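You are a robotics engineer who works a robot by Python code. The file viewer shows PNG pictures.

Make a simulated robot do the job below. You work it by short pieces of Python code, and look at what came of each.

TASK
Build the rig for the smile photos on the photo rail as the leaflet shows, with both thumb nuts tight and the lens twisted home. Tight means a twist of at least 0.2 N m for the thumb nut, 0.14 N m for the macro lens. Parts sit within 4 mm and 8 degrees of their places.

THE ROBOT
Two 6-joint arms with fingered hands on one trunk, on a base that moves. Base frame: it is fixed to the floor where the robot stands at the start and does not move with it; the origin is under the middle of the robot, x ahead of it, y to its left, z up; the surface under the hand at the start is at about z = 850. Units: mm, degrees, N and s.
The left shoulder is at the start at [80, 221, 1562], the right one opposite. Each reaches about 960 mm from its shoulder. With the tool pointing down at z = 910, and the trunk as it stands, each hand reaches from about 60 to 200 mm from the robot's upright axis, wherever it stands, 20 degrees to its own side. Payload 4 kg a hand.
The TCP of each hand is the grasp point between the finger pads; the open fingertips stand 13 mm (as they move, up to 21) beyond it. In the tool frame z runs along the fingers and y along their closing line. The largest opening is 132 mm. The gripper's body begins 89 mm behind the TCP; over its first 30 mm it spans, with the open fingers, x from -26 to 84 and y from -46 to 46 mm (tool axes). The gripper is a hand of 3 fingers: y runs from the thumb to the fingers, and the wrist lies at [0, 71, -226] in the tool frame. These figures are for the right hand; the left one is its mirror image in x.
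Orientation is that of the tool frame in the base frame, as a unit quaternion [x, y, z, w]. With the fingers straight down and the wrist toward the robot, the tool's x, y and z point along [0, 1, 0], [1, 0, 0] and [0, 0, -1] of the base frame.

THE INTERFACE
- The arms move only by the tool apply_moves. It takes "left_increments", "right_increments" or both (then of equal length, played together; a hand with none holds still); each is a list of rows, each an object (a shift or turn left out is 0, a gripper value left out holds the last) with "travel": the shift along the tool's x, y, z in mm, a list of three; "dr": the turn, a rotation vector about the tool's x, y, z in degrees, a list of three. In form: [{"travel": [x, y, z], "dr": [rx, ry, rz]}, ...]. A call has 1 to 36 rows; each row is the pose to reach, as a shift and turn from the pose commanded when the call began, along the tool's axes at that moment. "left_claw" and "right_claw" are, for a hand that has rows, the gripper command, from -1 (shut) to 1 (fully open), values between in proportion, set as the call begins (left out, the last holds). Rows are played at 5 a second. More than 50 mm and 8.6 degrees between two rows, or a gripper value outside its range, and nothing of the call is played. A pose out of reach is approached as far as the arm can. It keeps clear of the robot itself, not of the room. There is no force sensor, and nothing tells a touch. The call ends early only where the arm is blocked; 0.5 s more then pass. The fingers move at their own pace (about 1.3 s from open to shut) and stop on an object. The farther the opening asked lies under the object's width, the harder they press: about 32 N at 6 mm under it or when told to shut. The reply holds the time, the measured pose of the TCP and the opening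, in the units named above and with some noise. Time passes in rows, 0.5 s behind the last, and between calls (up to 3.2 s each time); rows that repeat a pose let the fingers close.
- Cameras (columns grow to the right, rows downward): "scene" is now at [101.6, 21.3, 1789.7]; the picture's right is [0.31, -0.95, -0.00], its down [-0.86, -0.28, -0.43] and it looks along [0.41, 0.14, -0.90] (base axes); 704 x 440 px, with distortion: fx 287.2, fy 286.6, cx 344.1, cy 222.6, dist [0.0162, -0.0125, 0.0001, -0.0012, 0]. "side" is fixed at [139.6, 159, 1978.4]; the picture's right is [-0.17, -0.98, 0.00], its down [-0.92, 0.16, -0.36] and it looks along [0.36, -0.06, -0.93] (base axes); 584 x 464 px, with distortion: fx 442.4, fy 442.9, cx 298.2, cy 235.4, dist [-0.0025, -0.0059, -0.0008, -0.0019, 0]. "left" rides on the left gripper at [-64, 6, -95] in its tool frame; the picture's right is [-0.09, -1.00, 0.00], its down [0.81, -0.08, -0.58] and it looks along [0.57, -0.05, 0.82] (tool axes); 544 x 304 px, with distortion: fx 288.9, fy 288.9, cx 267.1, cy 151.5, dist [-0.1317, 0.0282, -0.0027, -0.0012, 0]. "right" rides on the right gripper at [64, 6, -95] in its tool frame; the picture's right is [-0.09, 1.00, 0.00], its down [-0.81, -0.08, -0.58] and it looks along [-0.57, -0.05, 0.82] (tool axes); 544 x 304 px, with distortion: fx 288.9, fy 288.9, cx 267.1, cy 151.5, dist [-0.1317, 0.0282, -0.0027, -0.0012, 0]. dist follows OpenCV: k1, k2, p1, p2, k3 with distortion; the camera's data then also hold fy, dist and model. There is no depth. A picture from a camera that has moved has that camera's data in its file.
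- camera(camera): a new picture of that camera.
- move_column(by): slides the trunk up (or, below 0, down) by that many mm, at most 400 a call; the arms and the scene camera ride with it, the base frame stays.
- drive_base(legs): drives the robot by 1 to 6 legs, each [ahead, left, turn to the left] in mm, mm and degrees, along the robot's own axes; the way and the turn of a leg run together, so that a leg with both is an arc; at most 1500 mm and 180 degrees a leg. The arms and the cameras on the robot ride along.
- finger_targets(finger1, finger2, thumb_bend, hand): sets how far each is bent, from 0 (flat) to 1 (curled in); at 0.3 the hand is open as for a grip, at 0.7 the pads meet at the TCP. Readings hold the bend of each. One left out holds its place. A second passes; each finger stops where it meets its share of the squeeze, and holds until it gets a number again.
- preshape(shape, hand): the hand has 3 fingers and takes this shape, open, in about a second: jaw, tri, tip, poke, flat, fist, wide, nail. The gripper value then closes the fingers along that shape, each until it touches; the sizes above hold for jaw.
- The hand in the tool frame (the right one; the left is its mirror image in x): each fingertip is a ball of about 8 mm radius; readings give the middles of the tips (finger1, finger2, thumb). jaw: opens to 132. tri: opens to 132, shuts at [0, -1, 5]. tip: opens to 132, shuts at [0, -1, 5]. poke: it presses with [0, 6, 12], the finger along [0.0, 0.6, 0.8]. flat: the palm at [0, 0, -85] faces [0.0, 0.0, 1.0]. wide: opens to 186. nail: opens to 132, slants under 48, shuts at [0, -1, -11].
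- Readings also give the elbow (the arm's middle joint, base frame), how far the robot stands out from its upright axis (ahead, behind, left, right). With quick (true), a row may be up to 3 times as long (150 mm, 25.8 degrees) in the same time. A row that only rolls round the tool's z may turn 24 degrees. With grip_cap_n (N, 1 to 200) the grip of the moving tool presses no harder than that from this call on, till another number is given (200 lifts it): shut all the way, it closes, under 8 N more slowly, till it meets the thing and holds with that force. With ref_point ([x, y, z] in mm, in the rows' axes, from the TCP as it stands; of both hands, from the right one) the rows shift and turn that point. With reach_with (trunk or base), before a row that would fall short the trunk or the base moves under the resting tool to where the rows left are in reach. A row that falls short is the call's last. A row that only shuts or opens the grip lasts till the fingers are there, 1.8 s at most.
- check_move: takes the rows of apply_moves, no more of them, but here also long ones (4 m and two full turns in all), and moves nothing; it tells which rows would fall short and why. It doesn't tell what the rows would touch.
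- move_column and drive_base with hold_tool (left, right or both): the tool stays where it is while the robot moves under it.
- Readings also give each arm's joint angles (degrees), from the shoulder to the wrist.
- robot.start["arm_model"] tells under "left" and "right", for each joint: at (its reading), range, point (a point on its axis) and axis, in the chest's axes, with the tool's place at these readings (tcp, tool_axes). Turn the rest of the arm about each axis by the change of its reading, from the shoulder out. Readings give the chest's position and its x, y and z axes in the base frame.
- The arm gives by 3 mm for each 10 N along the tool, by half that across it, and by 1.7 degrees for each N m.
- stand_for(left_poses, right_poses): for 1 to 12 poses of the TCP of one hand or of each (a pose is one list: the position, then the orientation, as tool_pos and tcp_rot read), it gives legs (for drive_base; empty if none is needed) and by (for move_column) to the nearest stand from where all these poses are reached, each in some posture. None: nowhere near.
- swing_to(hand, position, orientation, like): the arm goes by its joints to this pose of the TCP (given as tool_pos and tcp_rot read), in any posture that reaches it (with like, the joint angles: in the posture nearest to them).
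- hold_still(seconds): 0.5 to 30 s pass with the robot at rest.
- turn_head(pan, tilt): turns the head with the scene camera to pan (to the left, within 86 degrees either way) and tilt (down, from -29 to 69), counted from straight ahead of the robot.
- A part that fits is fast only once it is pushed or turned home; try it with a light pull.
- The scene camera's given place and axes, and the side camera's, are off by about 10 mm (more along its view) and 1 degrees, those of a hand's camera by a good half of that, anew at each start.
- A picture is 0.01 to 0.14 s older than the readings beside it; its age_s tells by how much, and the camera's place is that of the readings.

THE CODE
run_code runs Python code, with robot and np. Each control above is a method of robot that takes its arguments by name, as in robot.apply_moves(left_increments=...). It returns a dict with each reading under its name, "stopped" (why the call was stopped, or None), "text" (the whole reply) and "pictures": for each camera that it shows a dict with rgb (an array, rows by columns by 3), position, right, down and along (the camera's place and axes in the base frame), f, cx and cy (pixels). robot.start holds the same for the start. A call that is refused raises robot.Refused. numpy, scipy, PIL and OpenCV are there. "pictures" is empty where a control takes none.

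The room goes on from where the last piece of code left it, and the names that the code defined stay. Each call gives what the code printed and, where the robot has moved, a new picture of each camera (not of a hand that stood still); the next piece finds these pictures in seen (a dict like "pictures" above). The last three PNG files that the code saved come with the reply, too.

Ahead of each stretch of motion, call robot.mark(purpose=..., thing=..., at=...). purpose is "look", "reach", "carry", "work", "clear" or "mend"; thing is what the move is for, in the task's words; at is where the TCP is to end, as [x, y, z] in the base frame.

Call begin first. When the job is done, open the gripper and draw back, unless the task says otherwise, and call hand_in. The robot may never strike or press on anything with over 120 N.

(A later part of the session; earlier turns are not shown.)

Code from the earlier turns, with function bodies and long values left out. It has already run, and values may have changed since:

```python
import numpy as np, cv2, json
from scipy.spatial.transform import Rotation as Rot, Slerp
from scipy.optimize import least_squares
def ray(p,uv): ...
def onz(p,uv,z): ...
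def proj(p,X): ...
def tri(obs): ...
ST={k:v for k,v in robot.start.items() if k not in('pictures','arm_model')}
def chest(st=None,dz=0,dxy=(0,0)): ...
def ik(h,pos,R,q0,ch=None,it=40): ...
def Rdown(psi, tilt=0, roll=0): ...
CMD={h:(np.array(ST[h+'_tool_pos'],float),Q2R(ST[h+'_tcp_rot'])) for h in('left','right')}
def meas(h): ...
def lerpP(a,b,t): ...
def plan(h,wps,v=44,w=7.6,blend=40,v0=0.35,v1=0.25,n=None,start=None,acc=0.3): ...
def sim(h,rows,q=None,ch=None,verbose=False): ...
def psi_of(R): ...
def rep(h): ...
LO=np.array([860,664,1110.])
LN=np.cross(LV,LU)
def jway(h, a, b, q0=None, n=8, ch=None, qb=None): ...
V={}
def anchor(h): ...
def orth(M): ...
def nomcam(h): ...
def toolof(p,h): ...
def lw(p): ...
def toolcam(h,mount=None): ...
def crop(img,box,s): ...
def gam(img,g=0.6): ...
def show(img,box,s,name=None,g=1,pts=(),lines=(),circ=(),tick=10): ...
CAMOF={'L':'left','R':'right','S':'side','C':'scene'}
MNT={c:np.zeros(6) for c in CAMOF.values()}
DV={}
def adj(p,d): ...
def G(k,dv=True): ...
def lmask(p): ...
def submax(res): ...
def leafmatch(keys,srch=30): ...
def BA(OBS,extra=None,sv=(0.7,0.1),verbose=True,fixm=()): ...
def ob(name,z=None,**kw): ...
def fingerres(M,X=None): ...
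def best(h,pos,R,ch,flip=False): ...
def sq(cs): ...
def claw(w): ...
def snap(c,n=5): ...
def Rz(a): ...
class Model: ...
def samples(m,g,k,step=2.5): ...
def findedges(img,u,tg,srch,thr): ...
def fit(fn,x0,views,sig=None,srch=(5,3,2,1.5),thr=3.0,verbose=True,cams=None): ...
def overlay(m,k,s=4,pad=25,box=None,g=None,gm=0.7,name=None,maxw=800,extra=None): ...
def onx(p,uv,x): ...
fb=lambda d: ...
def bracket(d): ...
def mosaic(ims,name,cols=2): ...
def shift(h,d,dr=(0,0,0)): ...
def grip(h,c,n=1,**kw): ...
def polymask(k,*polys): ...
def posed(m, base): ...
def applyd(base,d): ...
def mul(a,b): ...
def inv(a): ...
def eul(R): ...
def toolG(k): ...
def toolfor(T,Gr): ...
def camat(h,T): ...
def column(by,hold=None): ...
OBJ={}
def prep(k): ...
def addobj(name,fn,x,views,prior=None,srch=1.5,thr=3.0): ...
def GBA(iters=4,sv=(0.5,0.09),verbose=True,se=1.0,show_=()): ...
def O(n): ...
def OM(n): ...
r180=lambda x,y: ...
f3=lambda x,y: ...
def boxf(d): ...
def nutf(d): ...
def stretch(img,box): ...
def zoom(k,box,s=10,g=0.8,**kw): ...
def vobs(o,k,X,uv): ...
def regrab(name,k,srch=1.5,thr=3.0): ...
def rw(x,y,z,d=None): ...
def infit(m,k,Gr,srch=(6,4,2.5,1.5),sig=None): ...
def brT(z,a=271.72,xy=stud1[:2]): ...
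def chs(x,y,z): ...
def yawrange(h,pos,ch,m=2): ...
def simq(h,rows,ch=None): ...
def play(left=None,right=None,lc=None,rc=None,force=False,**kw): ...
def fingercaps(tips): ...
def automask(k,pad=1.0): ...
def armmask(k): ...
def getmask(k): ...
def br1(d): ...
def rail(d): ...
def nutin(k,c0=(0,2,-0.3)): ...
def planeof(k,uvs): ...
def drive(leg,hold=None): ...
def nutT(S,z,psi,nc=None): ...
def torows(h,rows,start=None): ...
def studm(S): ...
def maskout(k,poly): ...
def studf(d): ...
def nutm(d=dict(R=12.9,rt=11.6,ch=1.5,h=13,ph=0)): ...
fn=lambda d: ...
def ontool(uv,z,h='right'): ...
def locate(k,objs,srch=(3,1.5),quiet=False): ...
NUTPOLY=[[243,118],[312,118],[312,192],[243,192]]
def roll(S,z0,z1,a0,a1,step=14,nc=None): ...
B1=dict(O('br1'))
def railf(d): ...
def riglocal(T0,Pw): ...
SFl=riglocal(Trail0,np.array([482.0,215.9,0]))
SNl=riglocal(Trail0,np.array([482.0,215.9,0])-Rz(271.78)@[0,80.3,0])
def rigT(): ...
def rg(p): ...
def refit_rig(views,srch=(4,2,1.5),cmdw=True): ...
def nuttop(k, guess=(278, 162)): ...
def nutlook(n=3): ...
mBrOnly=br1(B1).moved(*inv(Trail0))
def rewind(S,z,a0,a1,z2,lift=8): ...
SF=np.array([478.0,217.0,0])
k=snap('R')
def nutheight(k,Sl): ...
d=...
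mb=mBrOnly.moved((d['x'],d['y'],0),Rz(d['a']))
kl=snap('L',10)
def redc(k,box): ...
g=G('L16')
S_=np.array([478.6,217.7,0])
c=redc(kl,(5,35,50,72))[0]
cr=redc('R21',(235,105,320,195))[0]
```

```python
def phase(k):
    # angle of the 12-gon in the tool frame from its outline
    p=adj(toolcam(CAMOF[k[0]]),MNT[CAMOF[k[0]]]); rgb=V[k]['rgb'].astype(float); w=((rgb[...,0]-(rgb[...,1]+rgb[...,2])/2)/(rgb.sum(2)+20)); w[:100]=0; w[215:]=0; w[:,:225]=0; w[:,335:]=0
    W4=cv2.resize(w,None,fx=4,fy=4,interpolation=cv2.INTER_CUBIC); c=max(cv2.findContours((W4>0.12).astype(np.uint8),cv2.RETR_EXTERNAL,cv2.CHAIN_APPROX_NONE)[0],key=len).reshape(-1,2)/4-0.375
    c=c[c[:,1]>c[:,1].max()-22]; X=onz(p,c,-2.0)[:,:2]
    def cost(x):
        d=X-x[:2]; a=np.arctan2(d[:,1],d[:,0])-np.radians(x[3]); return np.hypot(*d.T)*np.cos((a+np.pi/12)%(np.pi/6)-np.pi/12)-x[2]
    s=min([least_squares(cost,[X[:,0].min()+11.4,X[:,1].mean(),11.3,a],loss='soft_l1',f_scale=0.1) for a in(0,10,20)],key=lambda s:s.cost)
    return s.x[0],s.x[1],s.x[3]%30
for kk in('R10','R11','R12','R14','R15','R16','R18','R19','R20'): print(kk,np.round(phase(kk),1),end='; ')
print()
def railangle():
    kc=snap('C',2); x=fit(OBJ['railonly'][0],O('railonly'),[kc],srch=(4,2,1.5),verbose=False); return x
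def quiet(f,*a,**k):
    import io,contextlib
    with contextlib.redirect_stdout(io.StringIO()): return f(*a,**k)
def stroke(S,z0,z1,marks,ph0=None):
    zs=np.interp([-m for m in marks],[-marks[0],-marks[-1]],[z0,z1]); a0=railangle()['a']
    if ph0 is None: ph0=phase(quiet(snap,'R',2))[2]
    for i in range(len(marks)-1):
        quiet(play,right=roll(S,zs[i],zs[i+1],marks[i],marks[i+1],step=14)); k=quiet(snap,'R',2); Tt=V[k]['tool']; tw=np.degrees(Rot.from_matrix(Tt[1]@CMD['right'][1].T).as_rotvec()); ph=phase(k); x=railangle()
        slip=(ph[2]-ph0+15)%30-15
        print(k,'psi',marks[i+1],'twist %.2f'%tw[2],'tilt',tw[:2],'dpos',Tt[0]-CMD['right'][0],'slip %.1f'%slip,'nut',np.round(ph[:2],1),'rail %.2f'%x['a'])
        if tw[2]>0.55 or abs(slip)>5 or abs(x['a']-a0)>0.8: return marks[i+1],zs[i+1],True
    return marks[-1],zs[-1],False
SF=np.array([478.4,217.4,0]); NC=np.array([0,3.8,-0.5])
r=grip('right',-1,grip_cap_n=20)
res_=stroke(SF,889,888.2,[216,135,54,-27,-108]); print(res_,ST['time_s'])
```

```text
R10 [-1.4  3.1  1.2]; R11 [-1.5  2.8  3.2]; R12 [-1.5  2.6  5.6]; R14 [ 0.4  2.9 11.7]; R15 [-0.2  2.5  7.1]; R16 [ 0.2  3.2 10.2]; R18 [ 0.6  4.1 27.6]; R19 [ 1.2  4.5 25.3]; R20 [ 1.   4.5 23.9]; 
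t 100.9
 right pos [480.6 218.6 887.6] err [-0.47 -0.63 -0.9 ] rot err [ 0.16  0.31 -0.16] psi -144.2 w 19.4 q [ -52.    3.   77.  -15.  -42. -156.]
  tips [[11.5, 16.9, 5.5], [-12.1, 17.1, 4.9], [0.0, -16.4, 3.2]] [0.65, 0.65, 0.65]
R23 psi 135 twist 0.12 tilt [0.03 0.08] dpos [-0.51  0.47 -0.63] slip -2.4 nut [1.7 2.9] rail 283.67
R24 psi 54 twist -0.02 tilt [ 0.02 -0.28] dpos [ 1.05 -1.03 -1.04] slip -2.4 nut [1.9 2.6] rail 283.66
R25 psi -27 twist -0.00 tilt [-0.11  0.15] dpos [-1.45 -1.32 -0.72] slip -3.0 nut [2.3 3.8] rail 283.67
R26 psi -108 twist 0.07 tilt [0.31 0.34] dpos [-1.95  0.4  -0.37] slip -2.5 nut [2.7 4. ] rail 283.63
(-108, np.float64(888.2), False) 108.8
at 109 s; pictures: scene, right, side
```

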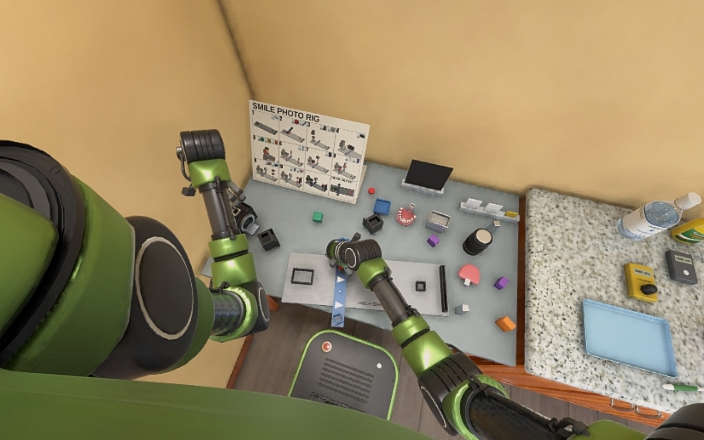

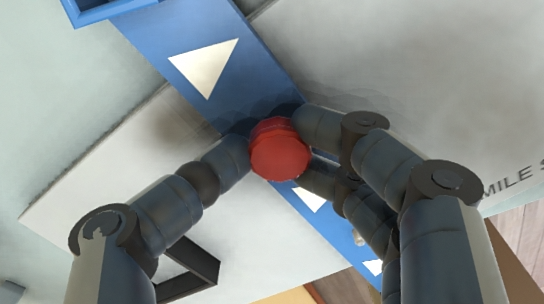

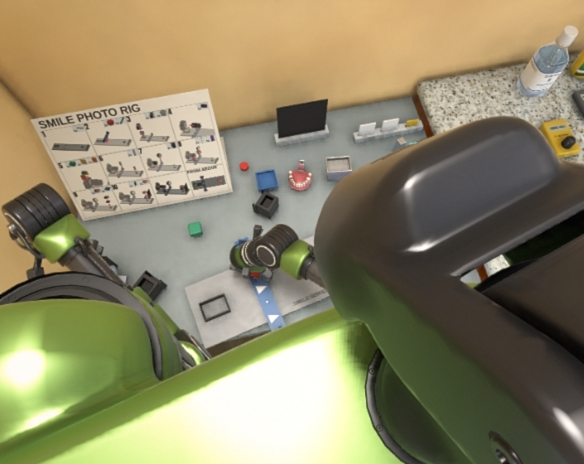

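```python
def height(boxl=(5,35,50,72)):
    kl=quiet(snap,'L',4); kr=quiet(snap,'R',2); c=redc(kl,boxl)[0]; quiet(locate,kr,['railonly'])
    X,e=tri([(G('L16'),c),(G(kr),redc(kr,(230,100,330,205))[0])]); print('nut centre',X,e,'left px',c); return X
quiet(rewind,SF,888.2,-108,216,888.8); height()
quiet(grip,'right',-1)
res_=stroke(SF,888.5,887.8,[216,135,54,-27,-108]); print(res_,ST['time_s'])
```

```text
nut centre [478.09 217.36 883.75] [0.4, 0.4] left px [27.61 52.9 ]
R29 psi 135 twist 0.07 tilt [-0.02 -0.16] dpos [ 0.74  0.1  -0.8 ] slip -3.8 nut [1.8 3.6] rail 283.71
R30 psi 54 twist 0.10 tilt [-0.13 -0.05] dpos [-0.32 -1.33 -1.03] slip -4.4 nut [1.7 3.6] rail 283.65
R31 psi -27 twist 0.10 tilt [-0.08  0.52] dpos [-1.12 -0.31 -0.35] slip -5.7 nut [2. 4.] rail 283.68
(-27, np.float64(887.9749999999999), True) 123.2
at 123 s; pictures: scene, right, side
```

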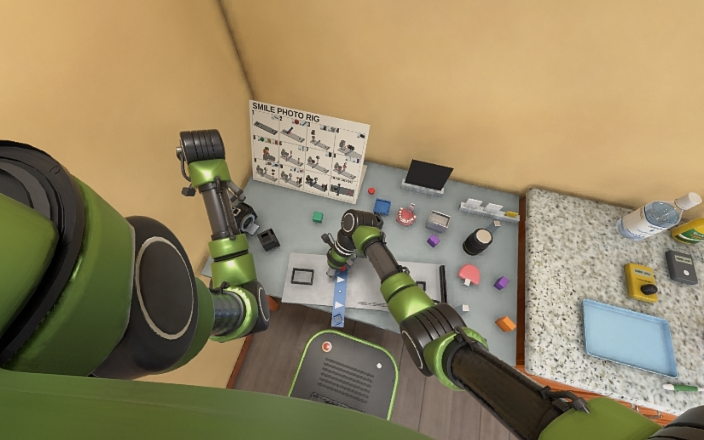

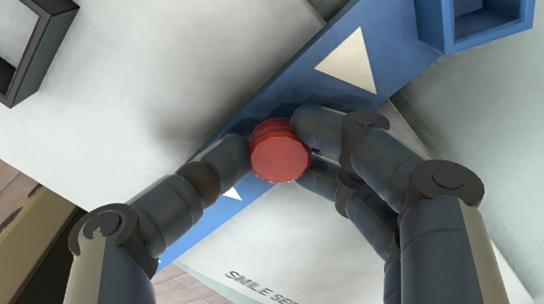

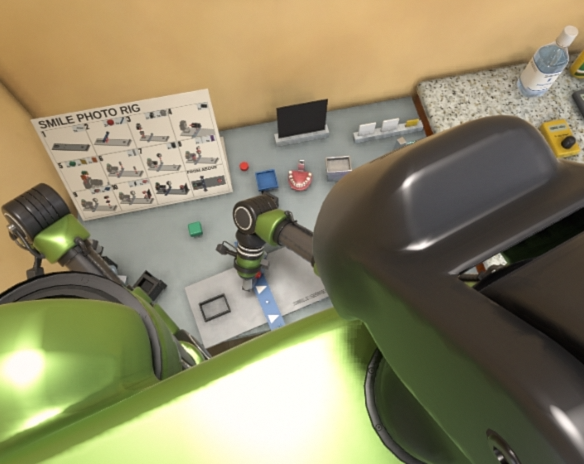

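```python
def stroke(S,z0,z1,marks):
    zs=np.interp([-m for m in marks],[-marks[0],-marks[-1]],[z0,z1]); a0=railangle()['a']; ph0=phase(quiet(snap,'R',2))[2]
    for i in range(len(marks)-1):
        quiet(play,right=roll(S,zs[i],zs[i+1],marks[i],marks[i+1],step=14)); k=quiet(snap,'R',2); Tt=V[k]['tool']; tw=np.degrees(Rot.from_matrix(Tt[1]@CMD['right'][1].T).as_rotvec()); ph=phase(k); x=railangle()
        slip=(ph[2]-ph0+15)%30-15; ph0=ph[2]
        print(k,'psi',marks[i+1],'twist %.2f'%tw[2],'tilt',tw[:2],'dpos',Tt[0]-CMD['right'][0],'slip %.1f'%slip,'nut',np.round(ph[:2],1),'rail %.2f'%x['a'])
        if tw[2]>0.5 or abs(slip)>5.5 or abs(x['a']-a0)>0.8: return marks[i+1],zs[i+1],True
    return marks[-1],zs[-1],False
res_=stroke(SF,888,887.8,[-27,-108]); z=887.8
for i in range(2):
    if res_[2]: break
    quiet(rewind,SF,z,-108,216,z+0.7); height()
    quiet(grip,'right',-1)
    res_=stroke(SF,z+0.4,z-0.3,[216,135,54,-27,-108]); z-=0.3
print(res_,ST['time_s'])
```

```text
R33 psi -108 twist 0.35 tilt [ 0.28 -0.16] dpos [ 0.02  0.92 -0.02] slip -10.1 nut [1.5 4.7] rail 283.63
(-108, np.float64(887.8), True) 125.1
at 125 s; pictures: scene, right, side
```

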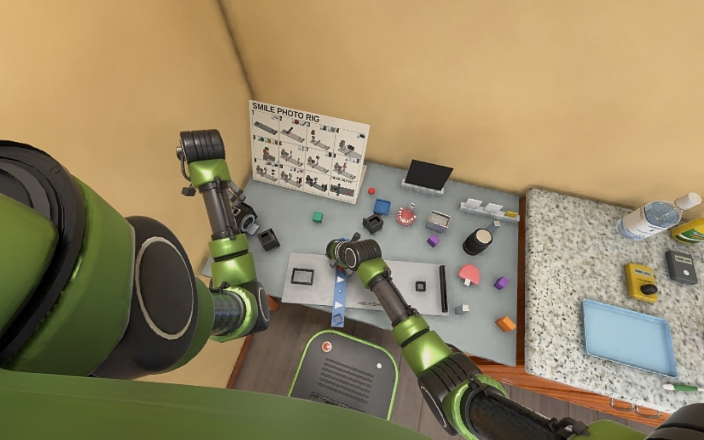

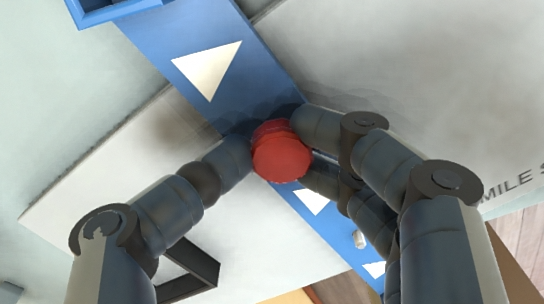

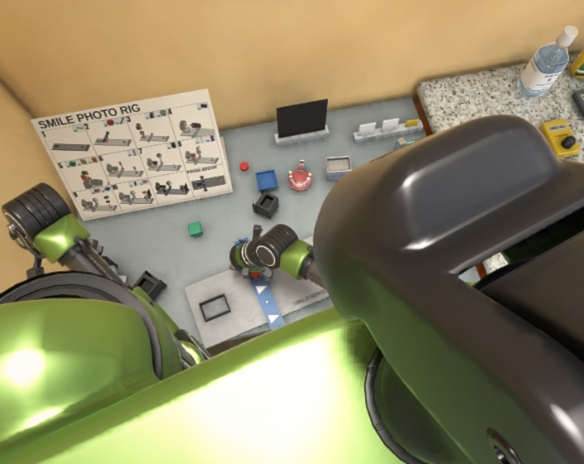

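```python
def twistrep(k):
    T=quiet(locate,k,['railonly']); tv=np.degrees(Rot.from_matrix(T[1]@V[k]['cmd'][1].T).as_rotvec()); tw=np.degrees(Rot.from_matrix(V[k]['tool'][1]@V[k]['cmd'][1].T).as_rotvec())
    print(k,'psi %.0f'%psi_of(V[k]['cmd'][1]),'twist seen',tv,'read',tw,'phase',np.round(phase(k),1),V[k]['st']['right_fingertips'],V[k]['st']['right_gripper_width'])
for kk in('R16','R20','R26','R33'): maskout(kk,NUTPOLY); twistrep(kk)
quiet(play,right=[CMD['right']]*2+roll(SF,887.8,887.8,-108,-124,step=5),rc=-1,grip_cap_n=200)
k=quiet(snap,'R',3); maskout(k,NUTPOLY); twistrep(k); print(railangle(),ST['right_joint angles'])
mosaic([zoom('R33',(230,100,330,200),5),zoom(k,(230,100,330,200),5)],'a.png',3)
```

```text
R16 psi -108 twist seen [-0.06  0.17  0.41] read [-0.21  0.28  0.27] phase [ 0.2  3.2 10.2] [[12.1, 14.9, 5.7], [-11.9, 15.3, 3.4], [-0.4, -14.7, 1.7]] 17.6
R20 psi -108 twist seen [ 0.25 -0.06  0.25] read [ 0.1  -0.    0.24] phase [ 1.   4.5 23.9] [[12.0, 17.3, 4.1], [-12.0, 16.3, 3.6], [0.6, -12.3, 2.6]] 16.5
R26 psi -108 twist seen [0.42 0.26 0.1 ] read [0.31 0.34 0.07] phase [ 2.7  4.  17.9] [[12.7, 17.3, 5.2], [-12.3, 16.0, 4.3], [0.0, -14.0, 3.6]] 17.4
R33 psi -108 twist seen [ 0.36 -0.2   0.5 ] read [ 0.28 -0.16  0.35] phase [ 1.5  4.7 21.6] [[12.4, 17.0, 4.9], [-11.9, 18.2, 5.7], [0.3, -13.9, 2.7]] 18.5
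R34 psi -124 twist seen [ 0.22 -0.03  0.88] read [ 0.18 -0.01  0.75] phase [ 1.   4.6 18.8] [[11.6, 16.2, 4.0], [-12.3, 17.2, 5.4], [0.4, -14.5, 2.2]] 18.6
{'x': np.float64(438.2766973981614), 'y': np.float64(206.65268125559578), 'a': np.float64(283.65671401046376)} [-48.3, 3.3, 0.0, 76.5, 8.6, -40.2, 166.9]
at 127 s; pictures: scene, right, side, a.png
```

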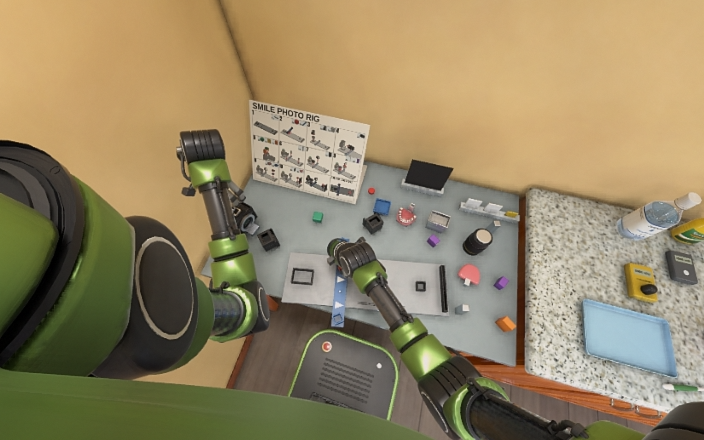

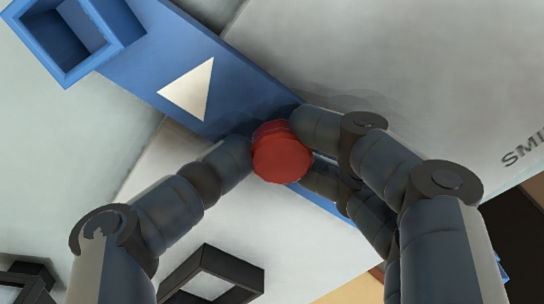

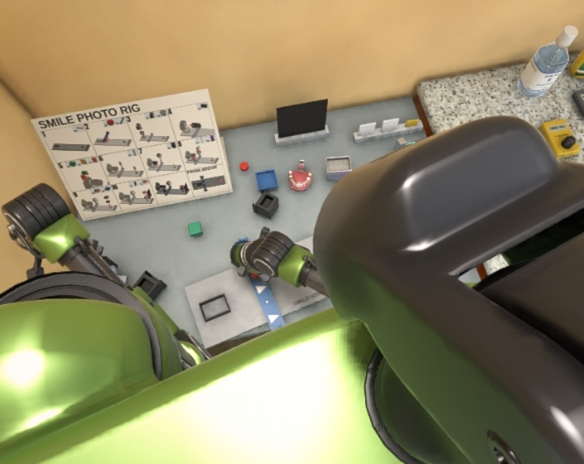

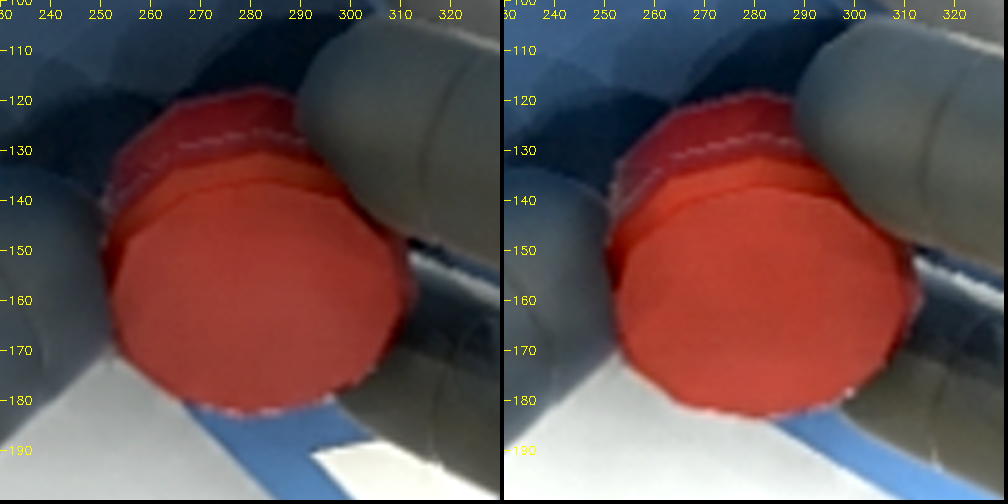

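```python
robot.mark(purpose='clear',thing='thumb nut',at=[480,220,930])
quiet(play,right=[CMD['right']]*3,rc=claw(44))
k=quiet(snap,'R',3); maskout(k,NUTPOLY); twistrep(k); height()
b=fit(lambda d:mBrOnly.moved((d['x'],d['y'],d['z']),Rz(d['a'])),dict(O('railonly'),z=0),[k],srch=(4,2,1.5)); print(O('railonly'))
```

```text
R35 psi -124 twist seen [0.2  0.01 0.33] read [0.19 0.09 0.24] phase [ 2.6  3.5 17. ] [[12.2, 29.5, 5.4], [-12.0, 31.5, 5.1], [-0.6, -31.1, 3.7]] 44.6
nut centre [478.37 217.28 883.06] [1.0, 1.0] left px [27.64 52.72]
x=440.14(0.04) y=207.21(0.08) a=284.61(0.04) z=0.45(0.11) | n {'R35': (447, 456)} med 0.21
{'x': 439.35, 'y': 208.4, 'a': 283.5}
at 129 s; pictures: scene, right, side
```

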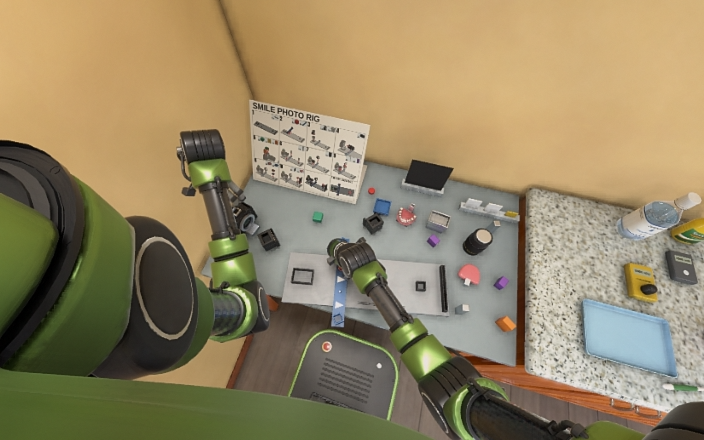

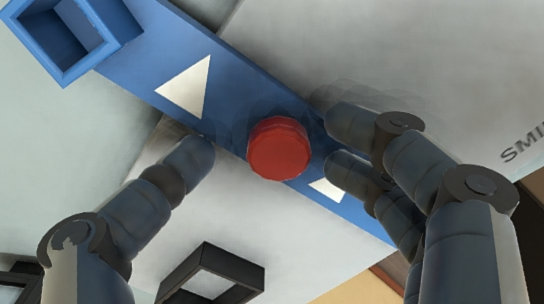

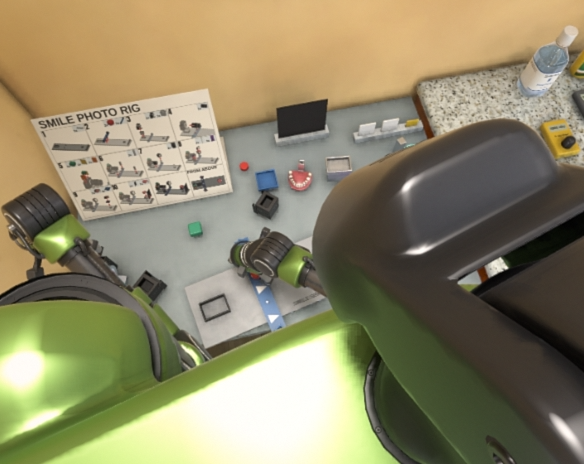

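```python
for dz in(-190,-205,-220):
    ch=chest(dz=dz); print(dz,'left hold',end=' '); sim('left',[CMD['left']],ch=ch)
    for psi in(180,188): print('  nutL',psi,best('right',(810.7+4,209,864.5),Rdown(psi),ch),best('right',(810,209,930),Rdown(psi),ch))
for X in[((560,150,990),Rdown(200)),((700,170,990),Rdown(190))]:
    for dz in(0,-205): print(X[0],dz,best('right',X[0],X[1],chest(dz=dz)))
print(ST['right_joint angles'])
```

```text
-190 left hold left rows 1 min margin -6 at 0, end -6, ik err 0.0, max dq 29 end q [  33.   22.  127.  -24. -121. -156.]
  nutL 180 None (29, [-31, 50, 42, -23, -58, -143])
  nutL 188 (11, [-30, 58, 14, -24, -37, -143]) (19, [-30, 49, 44, -17, -56, -153])
-205 left hold left rows 1 min margin -8 at 0, end -8, ik err 0.0, max dq 32 end q [  33.   24.  127.  -25. -123. -157.]
  nutL 180 (16, [-31, 57, 19, -28, -44, -134]) (28, [-31, 50, 45, -22, -61, -144])
  nutL 188 (23, [-30, 54, 26, -20, -44, -148]) (18, [-30, 49, 47, -16, -59, -154])
-220 left hold left rows 1 min margin -10 at 0, end -10, ik err 0.0, max dq 34 end q [  33.   26.  127.  -25. -125. -159.]
  nutL 180 (26, [-31, 54, 28, -26, -49, -138]) (27, [-31, 50, 47, -22, -63, -145])
  nutL 188 (22, [-30, 52, 32, -19, -48, -150]) (17, [-30, 49, 49, -16, -61, -155])
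(560, 150, 990) 0 (14, [-39, 4, 93, -14, -59, -158])
(560, 150, 990) -205 (6, [-39, 13, 118, -12, -92, -166])
(700, 170, 990) 0 (20, [-32, 25, 63, -18, -52, -151])
(700, 170, 990) -205 (11, [-32, 30, 90, -14, -83, -161])
[-48.4, 3.2, 0.0, 76.8, 7.9, -40.4, 168.0]
at 129 s; pictures: none, as the robot has not moved
```

```python
g=G('L1')
for uv in((123,90),(123.5,150),(129,290)):
    d=ray(g,uv); t=((LO-3*LN-g['position'])@LN)/(d@LN); print('leaflet edge',g['position']+t*d)
p,R=CMD['right']
Xr=(np.array([660,175,1000.]),Rdown(190))
rr=plan('right',[(p+[0,0,35],R),Xr],blend=25); q=sim('right',rr); sim('right',[Xr],q,chest(dz=-212))
Xl=(np.array([545,560,1080.]),Rdown(-105,-25)); rl=plan('left',[Xl],n=len(rr)); q=sim('left',rl); sim('left',[Xl],q,chest(dz=-212))
robot.mark(purpose='reach',thing='thumb nut',at=[813,209,865])
r=play(rl,rr); snap('R'); snap('L')
column(-212,'both')
for h in('left','right'): CMD[h]=lerpP(CMD[h],meas(h),0.5)
snap('C');snap('S')
Xr=(np.array([812,203,912.]),Rdown(183,0,0)); 
for roll_ in(3,-3): print(roll_,Rdown(183,0,roll_)[:,2])
```

```text
leaflet edge [794.2  257.38 969.75]
leaflet edge [ 811.99  258.53 1001.88]
leaflet edge [ 854.73  260.11 1079.01]
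right rows 10 min margin -38 at 9, end -38, ik err 0.0, max dq 6 end q [-35.  20.  74. -19. -58. 210.]
right rows 1 min margin -28 at 0, end -28, ik err 0.0, max dq 31 end q [-35.  27.  99. -16. -89. 200.]
left rows 10 min margin 17 at 9, end 17, ik err 0.0, max dq 2 end q [  37.   15.   96.   -9.  -98. -144.]
left rows 1 min margin -14 at 0, end -14, ik err 0.0, max dq 31 end q [  36.   31.  111.  -12. -129. -150.]
Traceback (most recent call last):
  File "code77", line 10, in <module>
    r=play(rl,rr); snap('R'); snap('L')
  File "code43", line 13, in play
    if (mm<0.8 or em>1) and not force: raise RuntimeError('%s margin %.1f err %.1f'%(h,mm,em))
                                       ^^^^^^^^^^^^^^^^^^^^^^^^^^^^^^^^^^^^^^^^^^^^^^^^^^^^^^^
RuntimeError: right margin -38.4 err 0.0
at 129 s; pictures: none, as the robot has not moved
```

```python
def Rlean(psi,head,a):
    ax=np.array([np.sin(np.radians(head)),-np.cos(np.radians(head)),0]); return Rot.from_rotvec(ax*np.radians(a)).as_matrix()@Rdown(psi)
print(Rlean(0,0,20)[:,2])
z=887.8
r1=[nutT(SF,z+5,-124),nutT(SF,z+9,-121)]+roll(SF,z+9,z+14,-121,110,step=20)[:-1]
s0=r1[-1]
Xr=(np.array([660,175,1000.]),Rdown(190))
rr=r1+plan('right',[(s0[0]+[15,-5,35],Rdown(130)),Xr],start=s0,blend=25,v0=1); q=sim('right',rr); sim('right',[Xr],q,chest(dz=-212))
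Xl=(np.array([545,560,1085.]),Rlean(-105,10,14)); rl=plan('left',[Xl],v=20,w=4); q=sim('left',rl); sim('left',[Xl],q,chest(dz=-212))
r=play(rl,rr); snap('R'); snap('L')
column(-212,'both')
for h in('left','right'): CMD[h]=lerpP(CMD[h],meas(h),0.5)
snap('C');snap('S')
```

```text
[ 0.34  0.   -0.94]
right rows 28 min margin 4 at 0, end 22, ik err 0.0, max dq 25 end q [ -35.   20.   74.  -19.  -58. -150.]
right rows 1 min margin 12 at 0, end 12, ik err 0.0, max dq 31 end q [ -35.   27.   99.  -16.  -89. -160.]
left rows 8 min margin 25 at 0, end 31, ik err 0.0, max dq 4 end q [  30.   -5.  116.  -25.  -71. -131.]
left rows 1 min margin 9 at 0, end 9, ik err 0.0, max dq 35 end q [  30.   15.  134.  -24. -106. -146.]
t 136.0
 left pos [ 544.7  558.7 1087.5] err [-0.3 -1.3  2.5] rot err [ 0.05  0.02 -0.05] psi -104.4 w 46.2 q [  30.   -5.  117.  -24.  -71. -131.]
 right pos [ 660.7  175.3 1000.7] err [0.7 0.3 0.7] rot err [0.32 0.03 0.23] psi -169.8 w 44.6 q [ -36.   19.   75.  -19.  -58. -150.]
R37 tool [ 659.49  176.12 1000.21] -cmd [-0.51  1.12  0.21] [0.22 0.12 0.28]
L20 tool [ 544.72  559.39 1086.98] -cmd [-0.28 -0.61  1.98] [ 0.09  0.   -0.05]
 left pos [ 544.4  559.2 1087.7] err [-0.6 -0.8  2.7] rot err [ 0.05  0.02 -0.05] psi -104.4 w 46.2 q [  30.   15.  135.  -24. -106. -147.]
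 right pos [ 660.7  175.3 1000.7] err [0.7 0.3 0.7] rot err [0.32 0.03 0.23] psi -169.8 w 44.6 q [ -36.   27.  100.  -16.  -89. -160.]
t 139.8 None [103.9, 92.2, 1372.6]
at 140 s; pictures: scene, right, left, side
```

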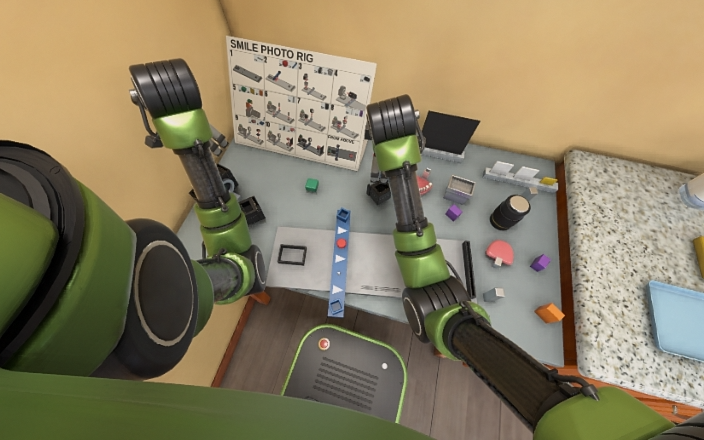

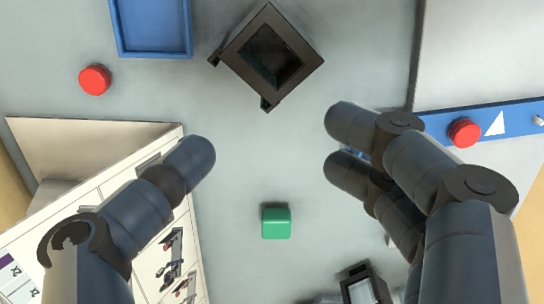

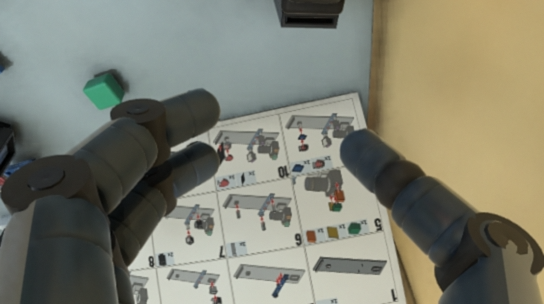

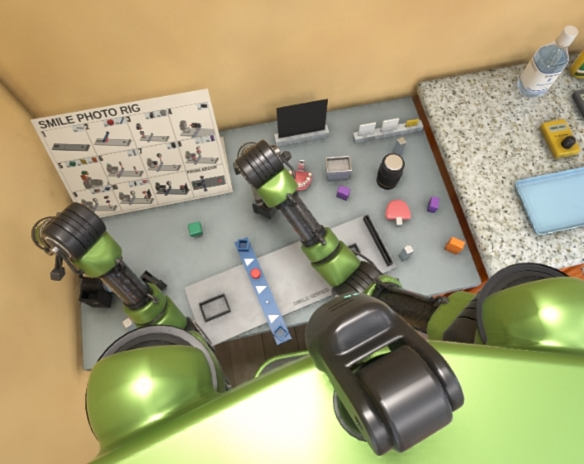

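```python
NL=np.array([810.7,209.1,0]); NC=np.array([0,3.5,-0.5])
X=nutT(NL,905,183); m=(np.array([800,192,965.]),Rdown(185))
rr=plan('right',[m,X],v=36,blend=50); sim('right',rr)
r=play(right=rr,rc=claw(40)); k=snap('R')
c=redc(k,(225,70,320,160))[0]; print(onz(G(k),c,860.3),tri([(G(k),c),(G('R37'),redc('R37',(70,55,120,105))[0])]))
```

```text
right rows 9 min margin 13 at 0, end 26, ik err 0.0, max dq 11 end q [ -31.   51.   40.  -21.  -56. -146.]
t 142.0
 right pos [814.1 207.9 904.8] err [-0.1  -1.38  0.3 ] rot err [-0.08 -0.08  0.24] psi -176.8 w 40.2 q [ -31.   49.   43.  -21.  -57. -147.]
R38 tool [813.71 209.3  904.52] -cmd [-0.49  0.02  0.02] [-0.12 -0.01  0.19]
[810.5  207.67 860.3 ] (array([810.52, 208.94, 859.11]), [0.6, 0.6])
at 142 s; pictures: scene, right, side
```

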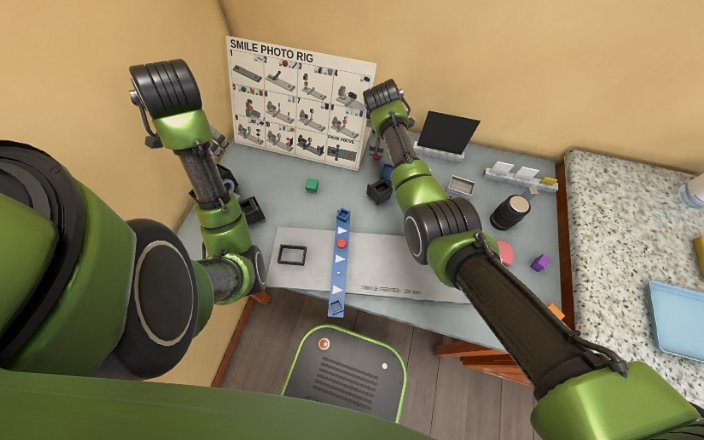

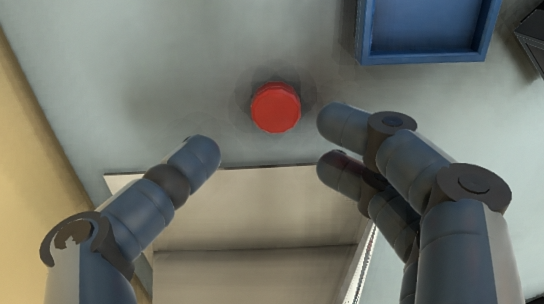

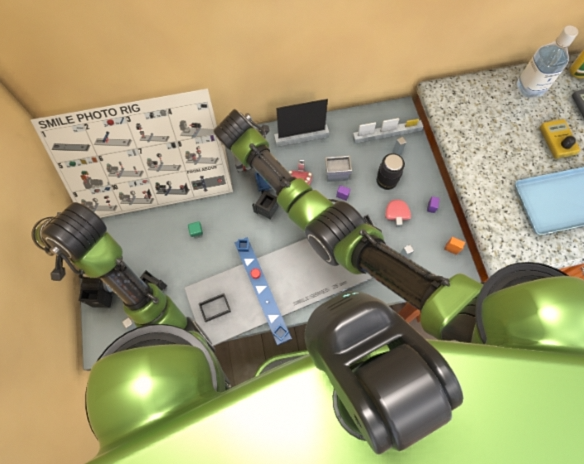

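```python
shift('right',(-0.4,0.2,0),(0,0,0.2))
NL=np.array([810.6,208.7,0])
quiet(play,right=plan('right',[nutT(NL,866.8,183)],v=20)); rep('right')
r=grip('right',-1); k=snap('R'); print(phase(k))
robot.mark(purpose='carry',thing='thumb nut',at=[400,199,895])
quiet(play,right=plan('right',[(CMD['right'][0]+[-4,-6,28],CMD['right'][1])],v=20,v1=0.8))
column(min(214,ST['trunk travel left (down, up)'][1]-1),'left')
d=O('railonly'); SN=np.array([d['x'],d['y'],0])+Rz(d['a'])@SNl; print(SN)
for dx,dy in[(0,0),(-15,0),(-15,-15),(-25,-20)]:
    ch=chest(dxy=(dx,dy)); q=np.array([-60,0,0,90,-15,-50,-155.]); o=[]
    for z in(899,893,887):
        rows=[nutT(SN,z,222-10*i) for i in range(34)]; qq=q.copy(); mm=99; el=99
        for p,R in rows: qq,e=ik('right',p,R,qq,ch); mm=min(mm,115+qq[5]); el=min(el,qq[3] if e<1 else -1)
        o.append((z,round(mm,1),round(el)))
    print(dx,dy,o)
```

```text
right pos [814.2 207.1 866.1] err [ 0.1  -1.78 -0.2 ] rot err [-0.25  0.07 -0.16] psi -177.2 w 40.2 q [ -31.   51.   33.  -23.  -50. -142.]
t 145.5
 right pos [814.1 207.1 866.1] err [ 0.   -1.78 -0.2 ] rot err [-0.25  0.07 -0.16] psi -177.2 w 19.9 q [ -31.   51.   33.  -23.  -50. -142.]
  tips [[11.9, 16.9, 5.2], [-11.4, 18.1, 5.0], [0.9, -13.4, 2.3]] [0.65, 0.64, 0.65]
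R39 tool [814.13 208.46 866.28] -cmd [ 0.03 -0.42 -0.02] [-0.28  0.05 -0.22]
(np.float64(0.11085133611356285), np.float64(3.4667991190917564), np.float64(26.696664813282258))
 left pos [ 544.9  560.  1084.3] err [ 0.2   0.4  -2.05] rot err [ 0.02  0.01 -0.02] psi -104.4 w 46.2 q [  30.   -5.  117.  -24.  -71. -131.]
 right pos [ 810.5  202.7 1106.7] err [ 0.4  -0.18 -1.6 ] rot err [-0.25  0.07 -0.16] psi -177.2 w 19.2 q [ -31.   48.   44.  -21.  -57. -146.]
t 150.3 None [103.4, 91.6, 1584.2]
[400.55 198.93   0.  ]
0 0 [(899, np.float64(-2.7), 62), (893, np.float64(-1.4), 60), (887, np.float64(-0.2), 59)]
-15 0 [(899, np.float64(-2.0), 60), (893, np.float64(-0.7), 58), (887, np.float64(0.6), 56)]
-15 -15 [(899, np.float64(-0.8), 56), (893, np.float64(0.5), 54), (887, np.float64(1.9), 52)]
-25 -20 [(899, np.float64(0.3), 53), (893, np.float64(1.7), 51), (887, np.float64(3.1), 49)]
at 150 s; pictures: scene, right, side
```

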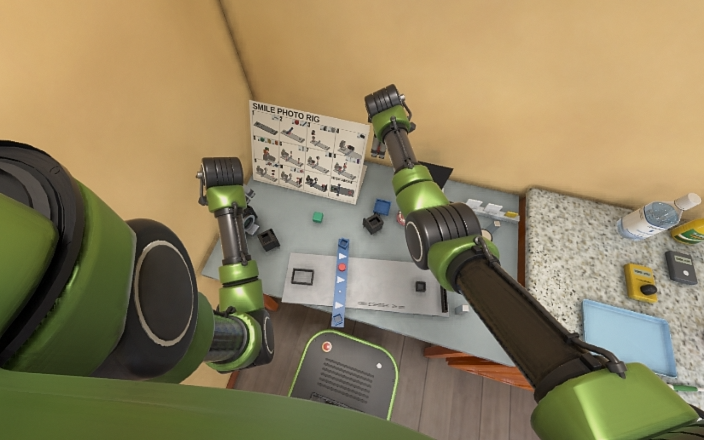

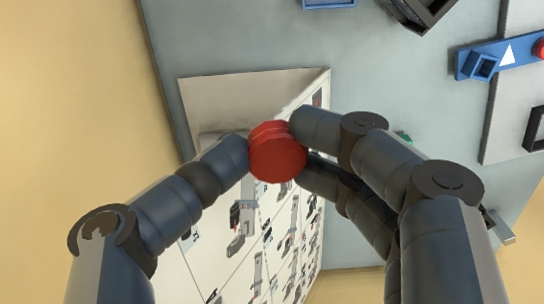

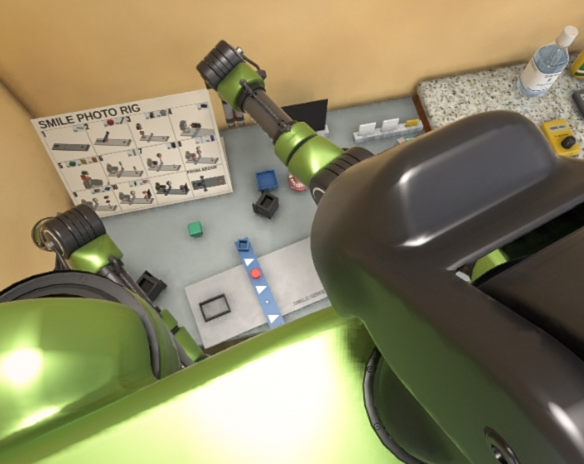

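```python
drive([-45,-35,0])
k=snap('R'); CMD['right']=V[k]['tool']; ph=phase(k); print(ph)
NC=np.array([0.0,3.3,-1.8])
X=nutT(SN,928,221); m=((520,170,1010),Rdown(205))
rr=plan('right',[m,X],blend=80); q=sim('right',rr)
for z in(899,887): sim('right',[nutT(SN,z,221-10*i) for i in range(34)],q)
r=play(right=rr); k=snap('R'); print(phase(k))
maskout(k,NUTPOLY); T=locate(k,['railonly'])
mb=mBrOnly.moved((d['x'],d['y'],0),Rz(d['a']))
mosaic([overlay(mb+studm(SN),k,box=(60,0,544,304),maxw=1100,extra=OM('railonly')),zoom(k,(255,85,295,125),12)],'a.png')
```

```text
t 152.1 None base [100.2  89.4  -0.1] -> [57.0, 59.7, -0.1] [59.4, 59.1, 1583.8]
 left pos [ 499.6  525.5 1086.2] err [0. 0. 0.] rot err [0. 0. 0.] psi -104.4 w 46.2 q [  30.   -5.  117.  -24.  -71. -131.]
 right pos [ 765.4  168.3 1106.2] err [0. 0. 0.] rot err [0. 0. 0.] psi -177.2 w 19.2 q [ -31.   48.   44.  -21.  -57. -146.]
R40 tool [ 765.33  168.77 1106.2 ] -cmd [-0.07  0.47  0.  ] [-0.07 -0.03 -0.03]
(np.float64(1.5428657679702629), np.float64(2.6793286800453475), np.float64(2.8424176093830127))
right rows 12 min margin 12 at 9, end 12, ik err 0.0, max dq 10 end q [ -56.    1.   86.  -13.  -48. -160.]
right rows 34 min margin 4 at 17, end 21, ik err 0.0, max dq 15 end q [-51.   2.  79.  19. -45. 151.]
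right rows 34 min margin 7 at 17, end 22, ik err 0.0, max dq 16 end q [-51.   3.  77.  19. -43. 150.]
t 155.2
 right pos [403.6 201.6 927.5] err [0.56 0.51 1.3 ] rot err [ 0.27 -0.25  0.07] psi -138.9 w 19.1 q [ -56.    1.   86.  -13.  -48. -159.]
R41 tool [402.99 201.97 927.3 ] -cmd [-0.04  0.88  1.1 ] [ 0.25 -0.21  0.01]
(np.float64(1.3385867800582818), np.float64(2.5575342479497007), np.float64(3.2285912198343287))
 located R41 [402.52 202.14 927.31] -cmd [-0.51  1.05  1.11] [ 0.27 -0.2   0.05] n 288 med 0.08
at 155 s; pictures: scene, right, left, side, a.png
```

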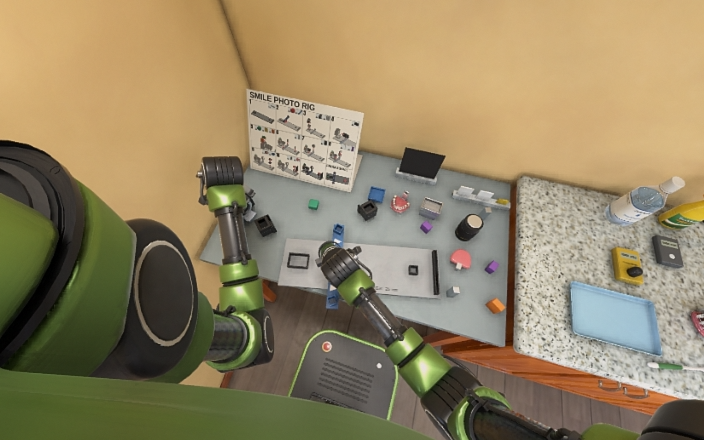

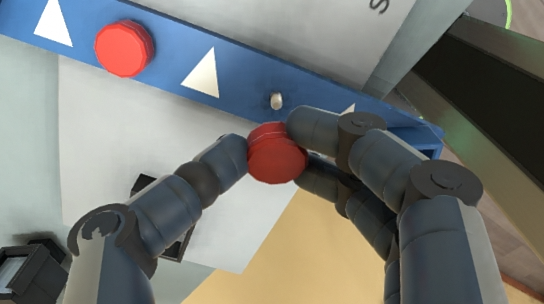

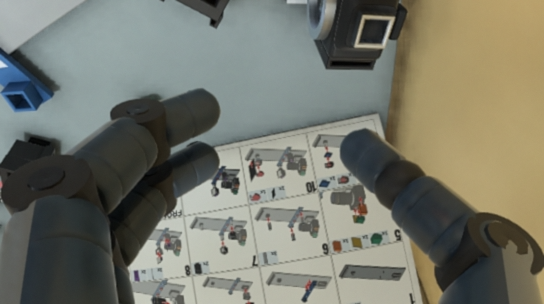

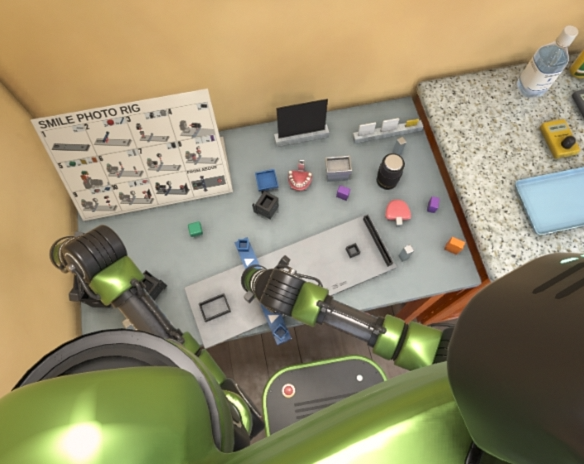

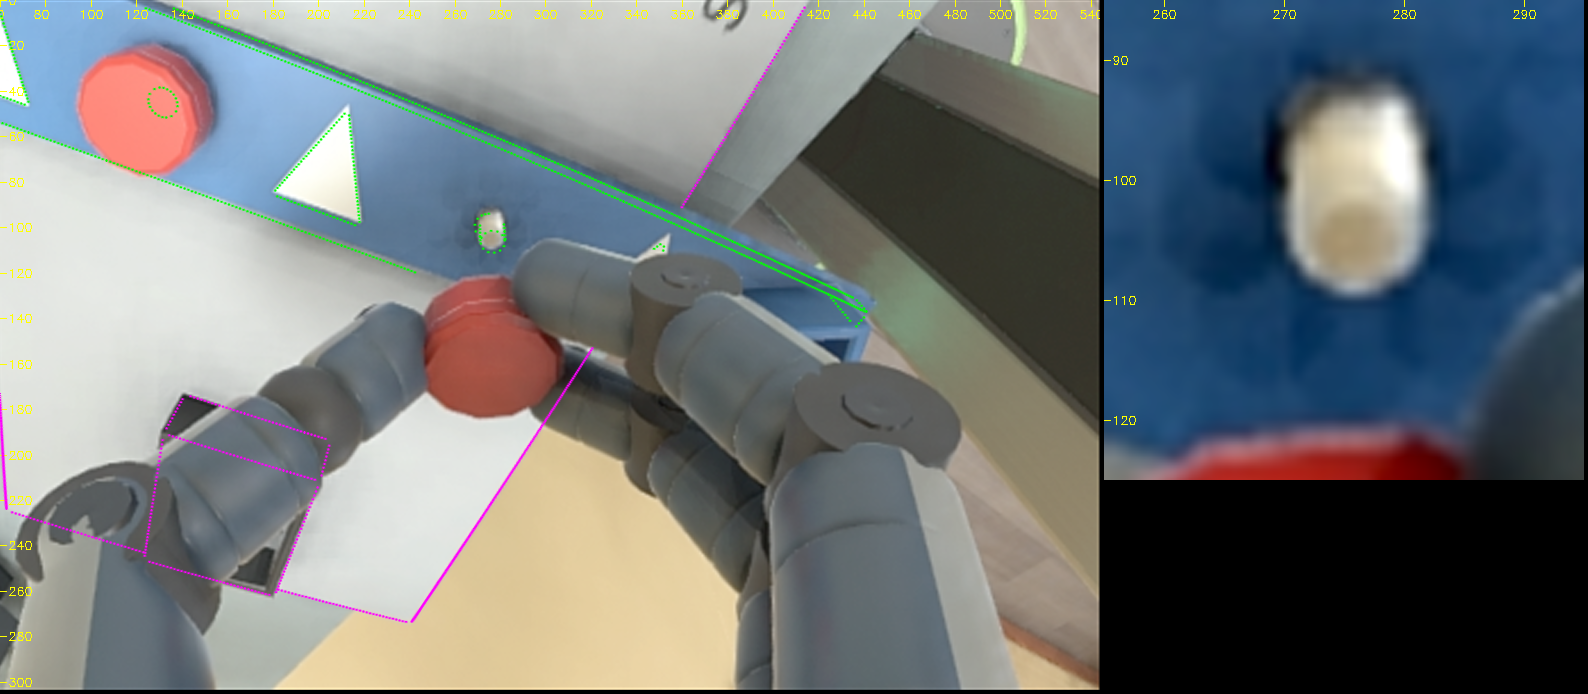

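```python
print('stud',onz(G('R41'),(276,105.3),882.2),SN)
def nutm(d):
    m=Model(); t=np.radians(d['ph'])+np.arange(12)*np.pi/6
    ring=lambda r,z:[[r*np.cos(a),-r*np.sin(a),z] for a in t]
    m.poly(ring(d['rt'],0)); m.poly(ring(d['R'],-d['ch'])); m.poly(ring(d['R'],-d['h'])); m.ocyl.append((np.array([0,0,-d['h']]),np.array([0,0,-d['ch']]),d['R']*0.97)); m.ocyl.append((np.array([0,0,-d['h']]),np.array([0,0,0.]),d['rt']*0.97))
    return m
def bare(k,polys=()):
    kb=k+'b'; V[kb]=V[k]; DV[kb]=DV.get(k,np.zeros(6)); polymask(kb,*polys); return kb
def nutfit(k,x0,sig):
    Tt=toolG(k); fn=lambda d:nutm(d).moved(Tt[0]+Tt[1]@[d['x'],d['y'],d['z']],Tt[1]@Rot.from_euler('xy',[d['rx'],d['ry']],degrees=True).as_matrix()@np.diag([1,-1,-1]))
    kb=bare(k,[[[284,100],[330,100],[330,152],[303,148],[286,131]]]); d=fit(fn,x0,[kb],srch=(2.5,1.5,1.2),sig=sig); return d,overlay(fn(d),kb,s=7,box=(238,110,318,192))
p39=phase('R39'); p41=phase('R41'); print(p39,p41)
d39,i1=nutfit('R39',dict(x=-1.3,y=3.5,z=0,rx=0,ry=0,R=13,rt=11.8,ch=1.5,h=11.5,ph=p39[2]+15),{'z':0.01,'rx':0.1,'ry':0.1,'ch':0.2})
fx={k:0.01 for k in('R','rt','ch','h','z')}
d41,i2=nutfit('R41',dict(d39,x=0,y=2.6,ry=-5,ph=p41[2]+15),fx)
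mosaic([i1,i2],'a.png')
```

```text
stud [401.03 198.8  882.2 ] [400.55 198.93   0.  ]
(np.float64(0.11085133611356285), np.float64(3.4667991190917564), np.float64(26.696664813282258)) (np.float64(1.3385867800582818), np.float64(2.5575342479497007), np.float64(3.2285912198343287))
x=-1.15(0.14) y=3.35(0.11) z=-0.00(0.01) rx=-0.00(0.10) ry=0.00(0.10) R=12.77(0.11) rt=11.89(0.13) ch=1.50(0.17) h=12.58(0.47) ph=40.55(2.27) | n {'R39b': (82, 108)} med 0.29
x=-0.24(0.12) y=2.43(0.12) z=0.00(0.01) rx=1.13(1.19) ry=-9.11(0.88) R=12.77(0.01) rt=11.89(0.01) ch=1.50(0.01) h=12.58(0.01) ph=18.10(2.39) | n {'R41b': (97, 111)} med 0.41
at 155 s; pictures: a.png
```

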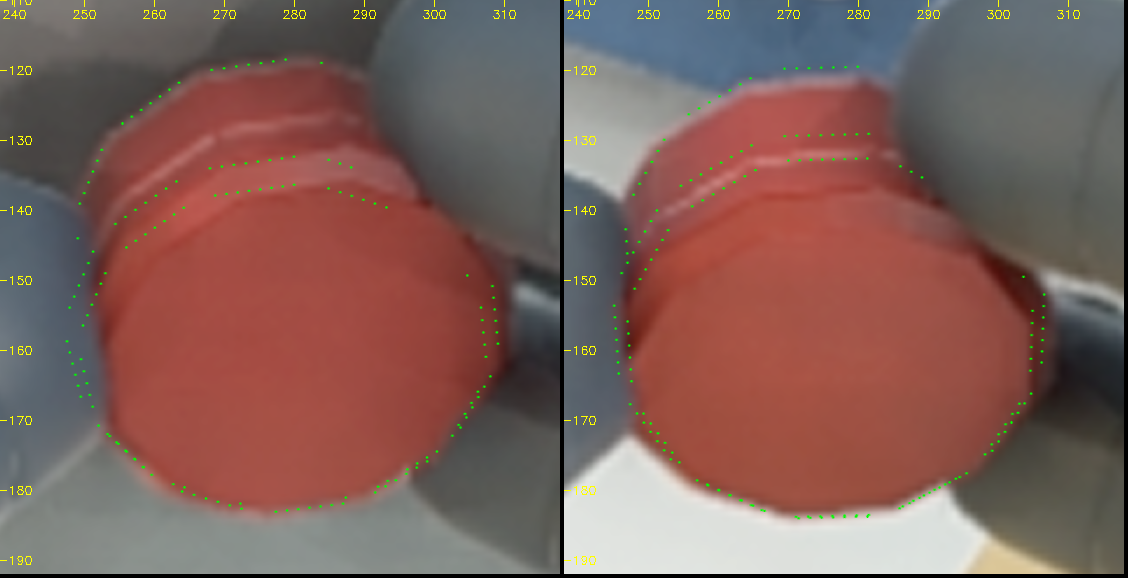

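```python
pc=adj(toolcam('right'),MNT['right'])
def rims(x,z,t,rt,ch,h,R=12.5,y=3):
    c,s=np.cos(np.radians(t)),np.sin(np.radians(t)); ex=np.array([c,0,-s]); ez=np.array([s,0,c]); o=np.array([x,y,z])
    return proj(pc,np.array([o+R*ex+h*ez,o+R*ex+ch*ez,o+rt*ex,o-rt*ex]))[:,1]
s0=least_squares(lambda a:rims(a[0],0,0,*a[1:])-[118.8,132,137,183.3],[-1,11.5,1.5,12]); print(s0.x)
s1=least_squares(lambda a:np.r_[rims(*a,*s0.x[1:])-[121.3,136.7,142,183.7],(a[0]+(4.5-a[1])*np.tan(np.radians(a[2]))+0.9)/0.5],[-2,0,5]); print(s1.x,s1.fun,ST['right_fingertips'])
s2=least_squares(lambda a:np.r_[rims(*a,*s0.x[1:])-[122.5,136.5,141.5,187],(a[0]+(4.5-a[1])*np.tan(np.radians(a[2]))+0.9)/0.5],[-2,0,5]); print('first nut',s2.x,s2.fun)
```

```text
[-1.34 11.63  2.23 12.78]
[-1.75 -1.56  6.68] [-0.98  0.02  0.29  0.51 -0.28] [[12.4, 15.2, 2.9], [-12.4, 16.8, 3.9], [-0.7, -15.0, 3.3]]
first nut [-1.25 -3.04  1.8 ] [-0.66 -0.08  0.23  0.37 -0.22]
at 155 s; pictures: none, as the robot has not moved
```

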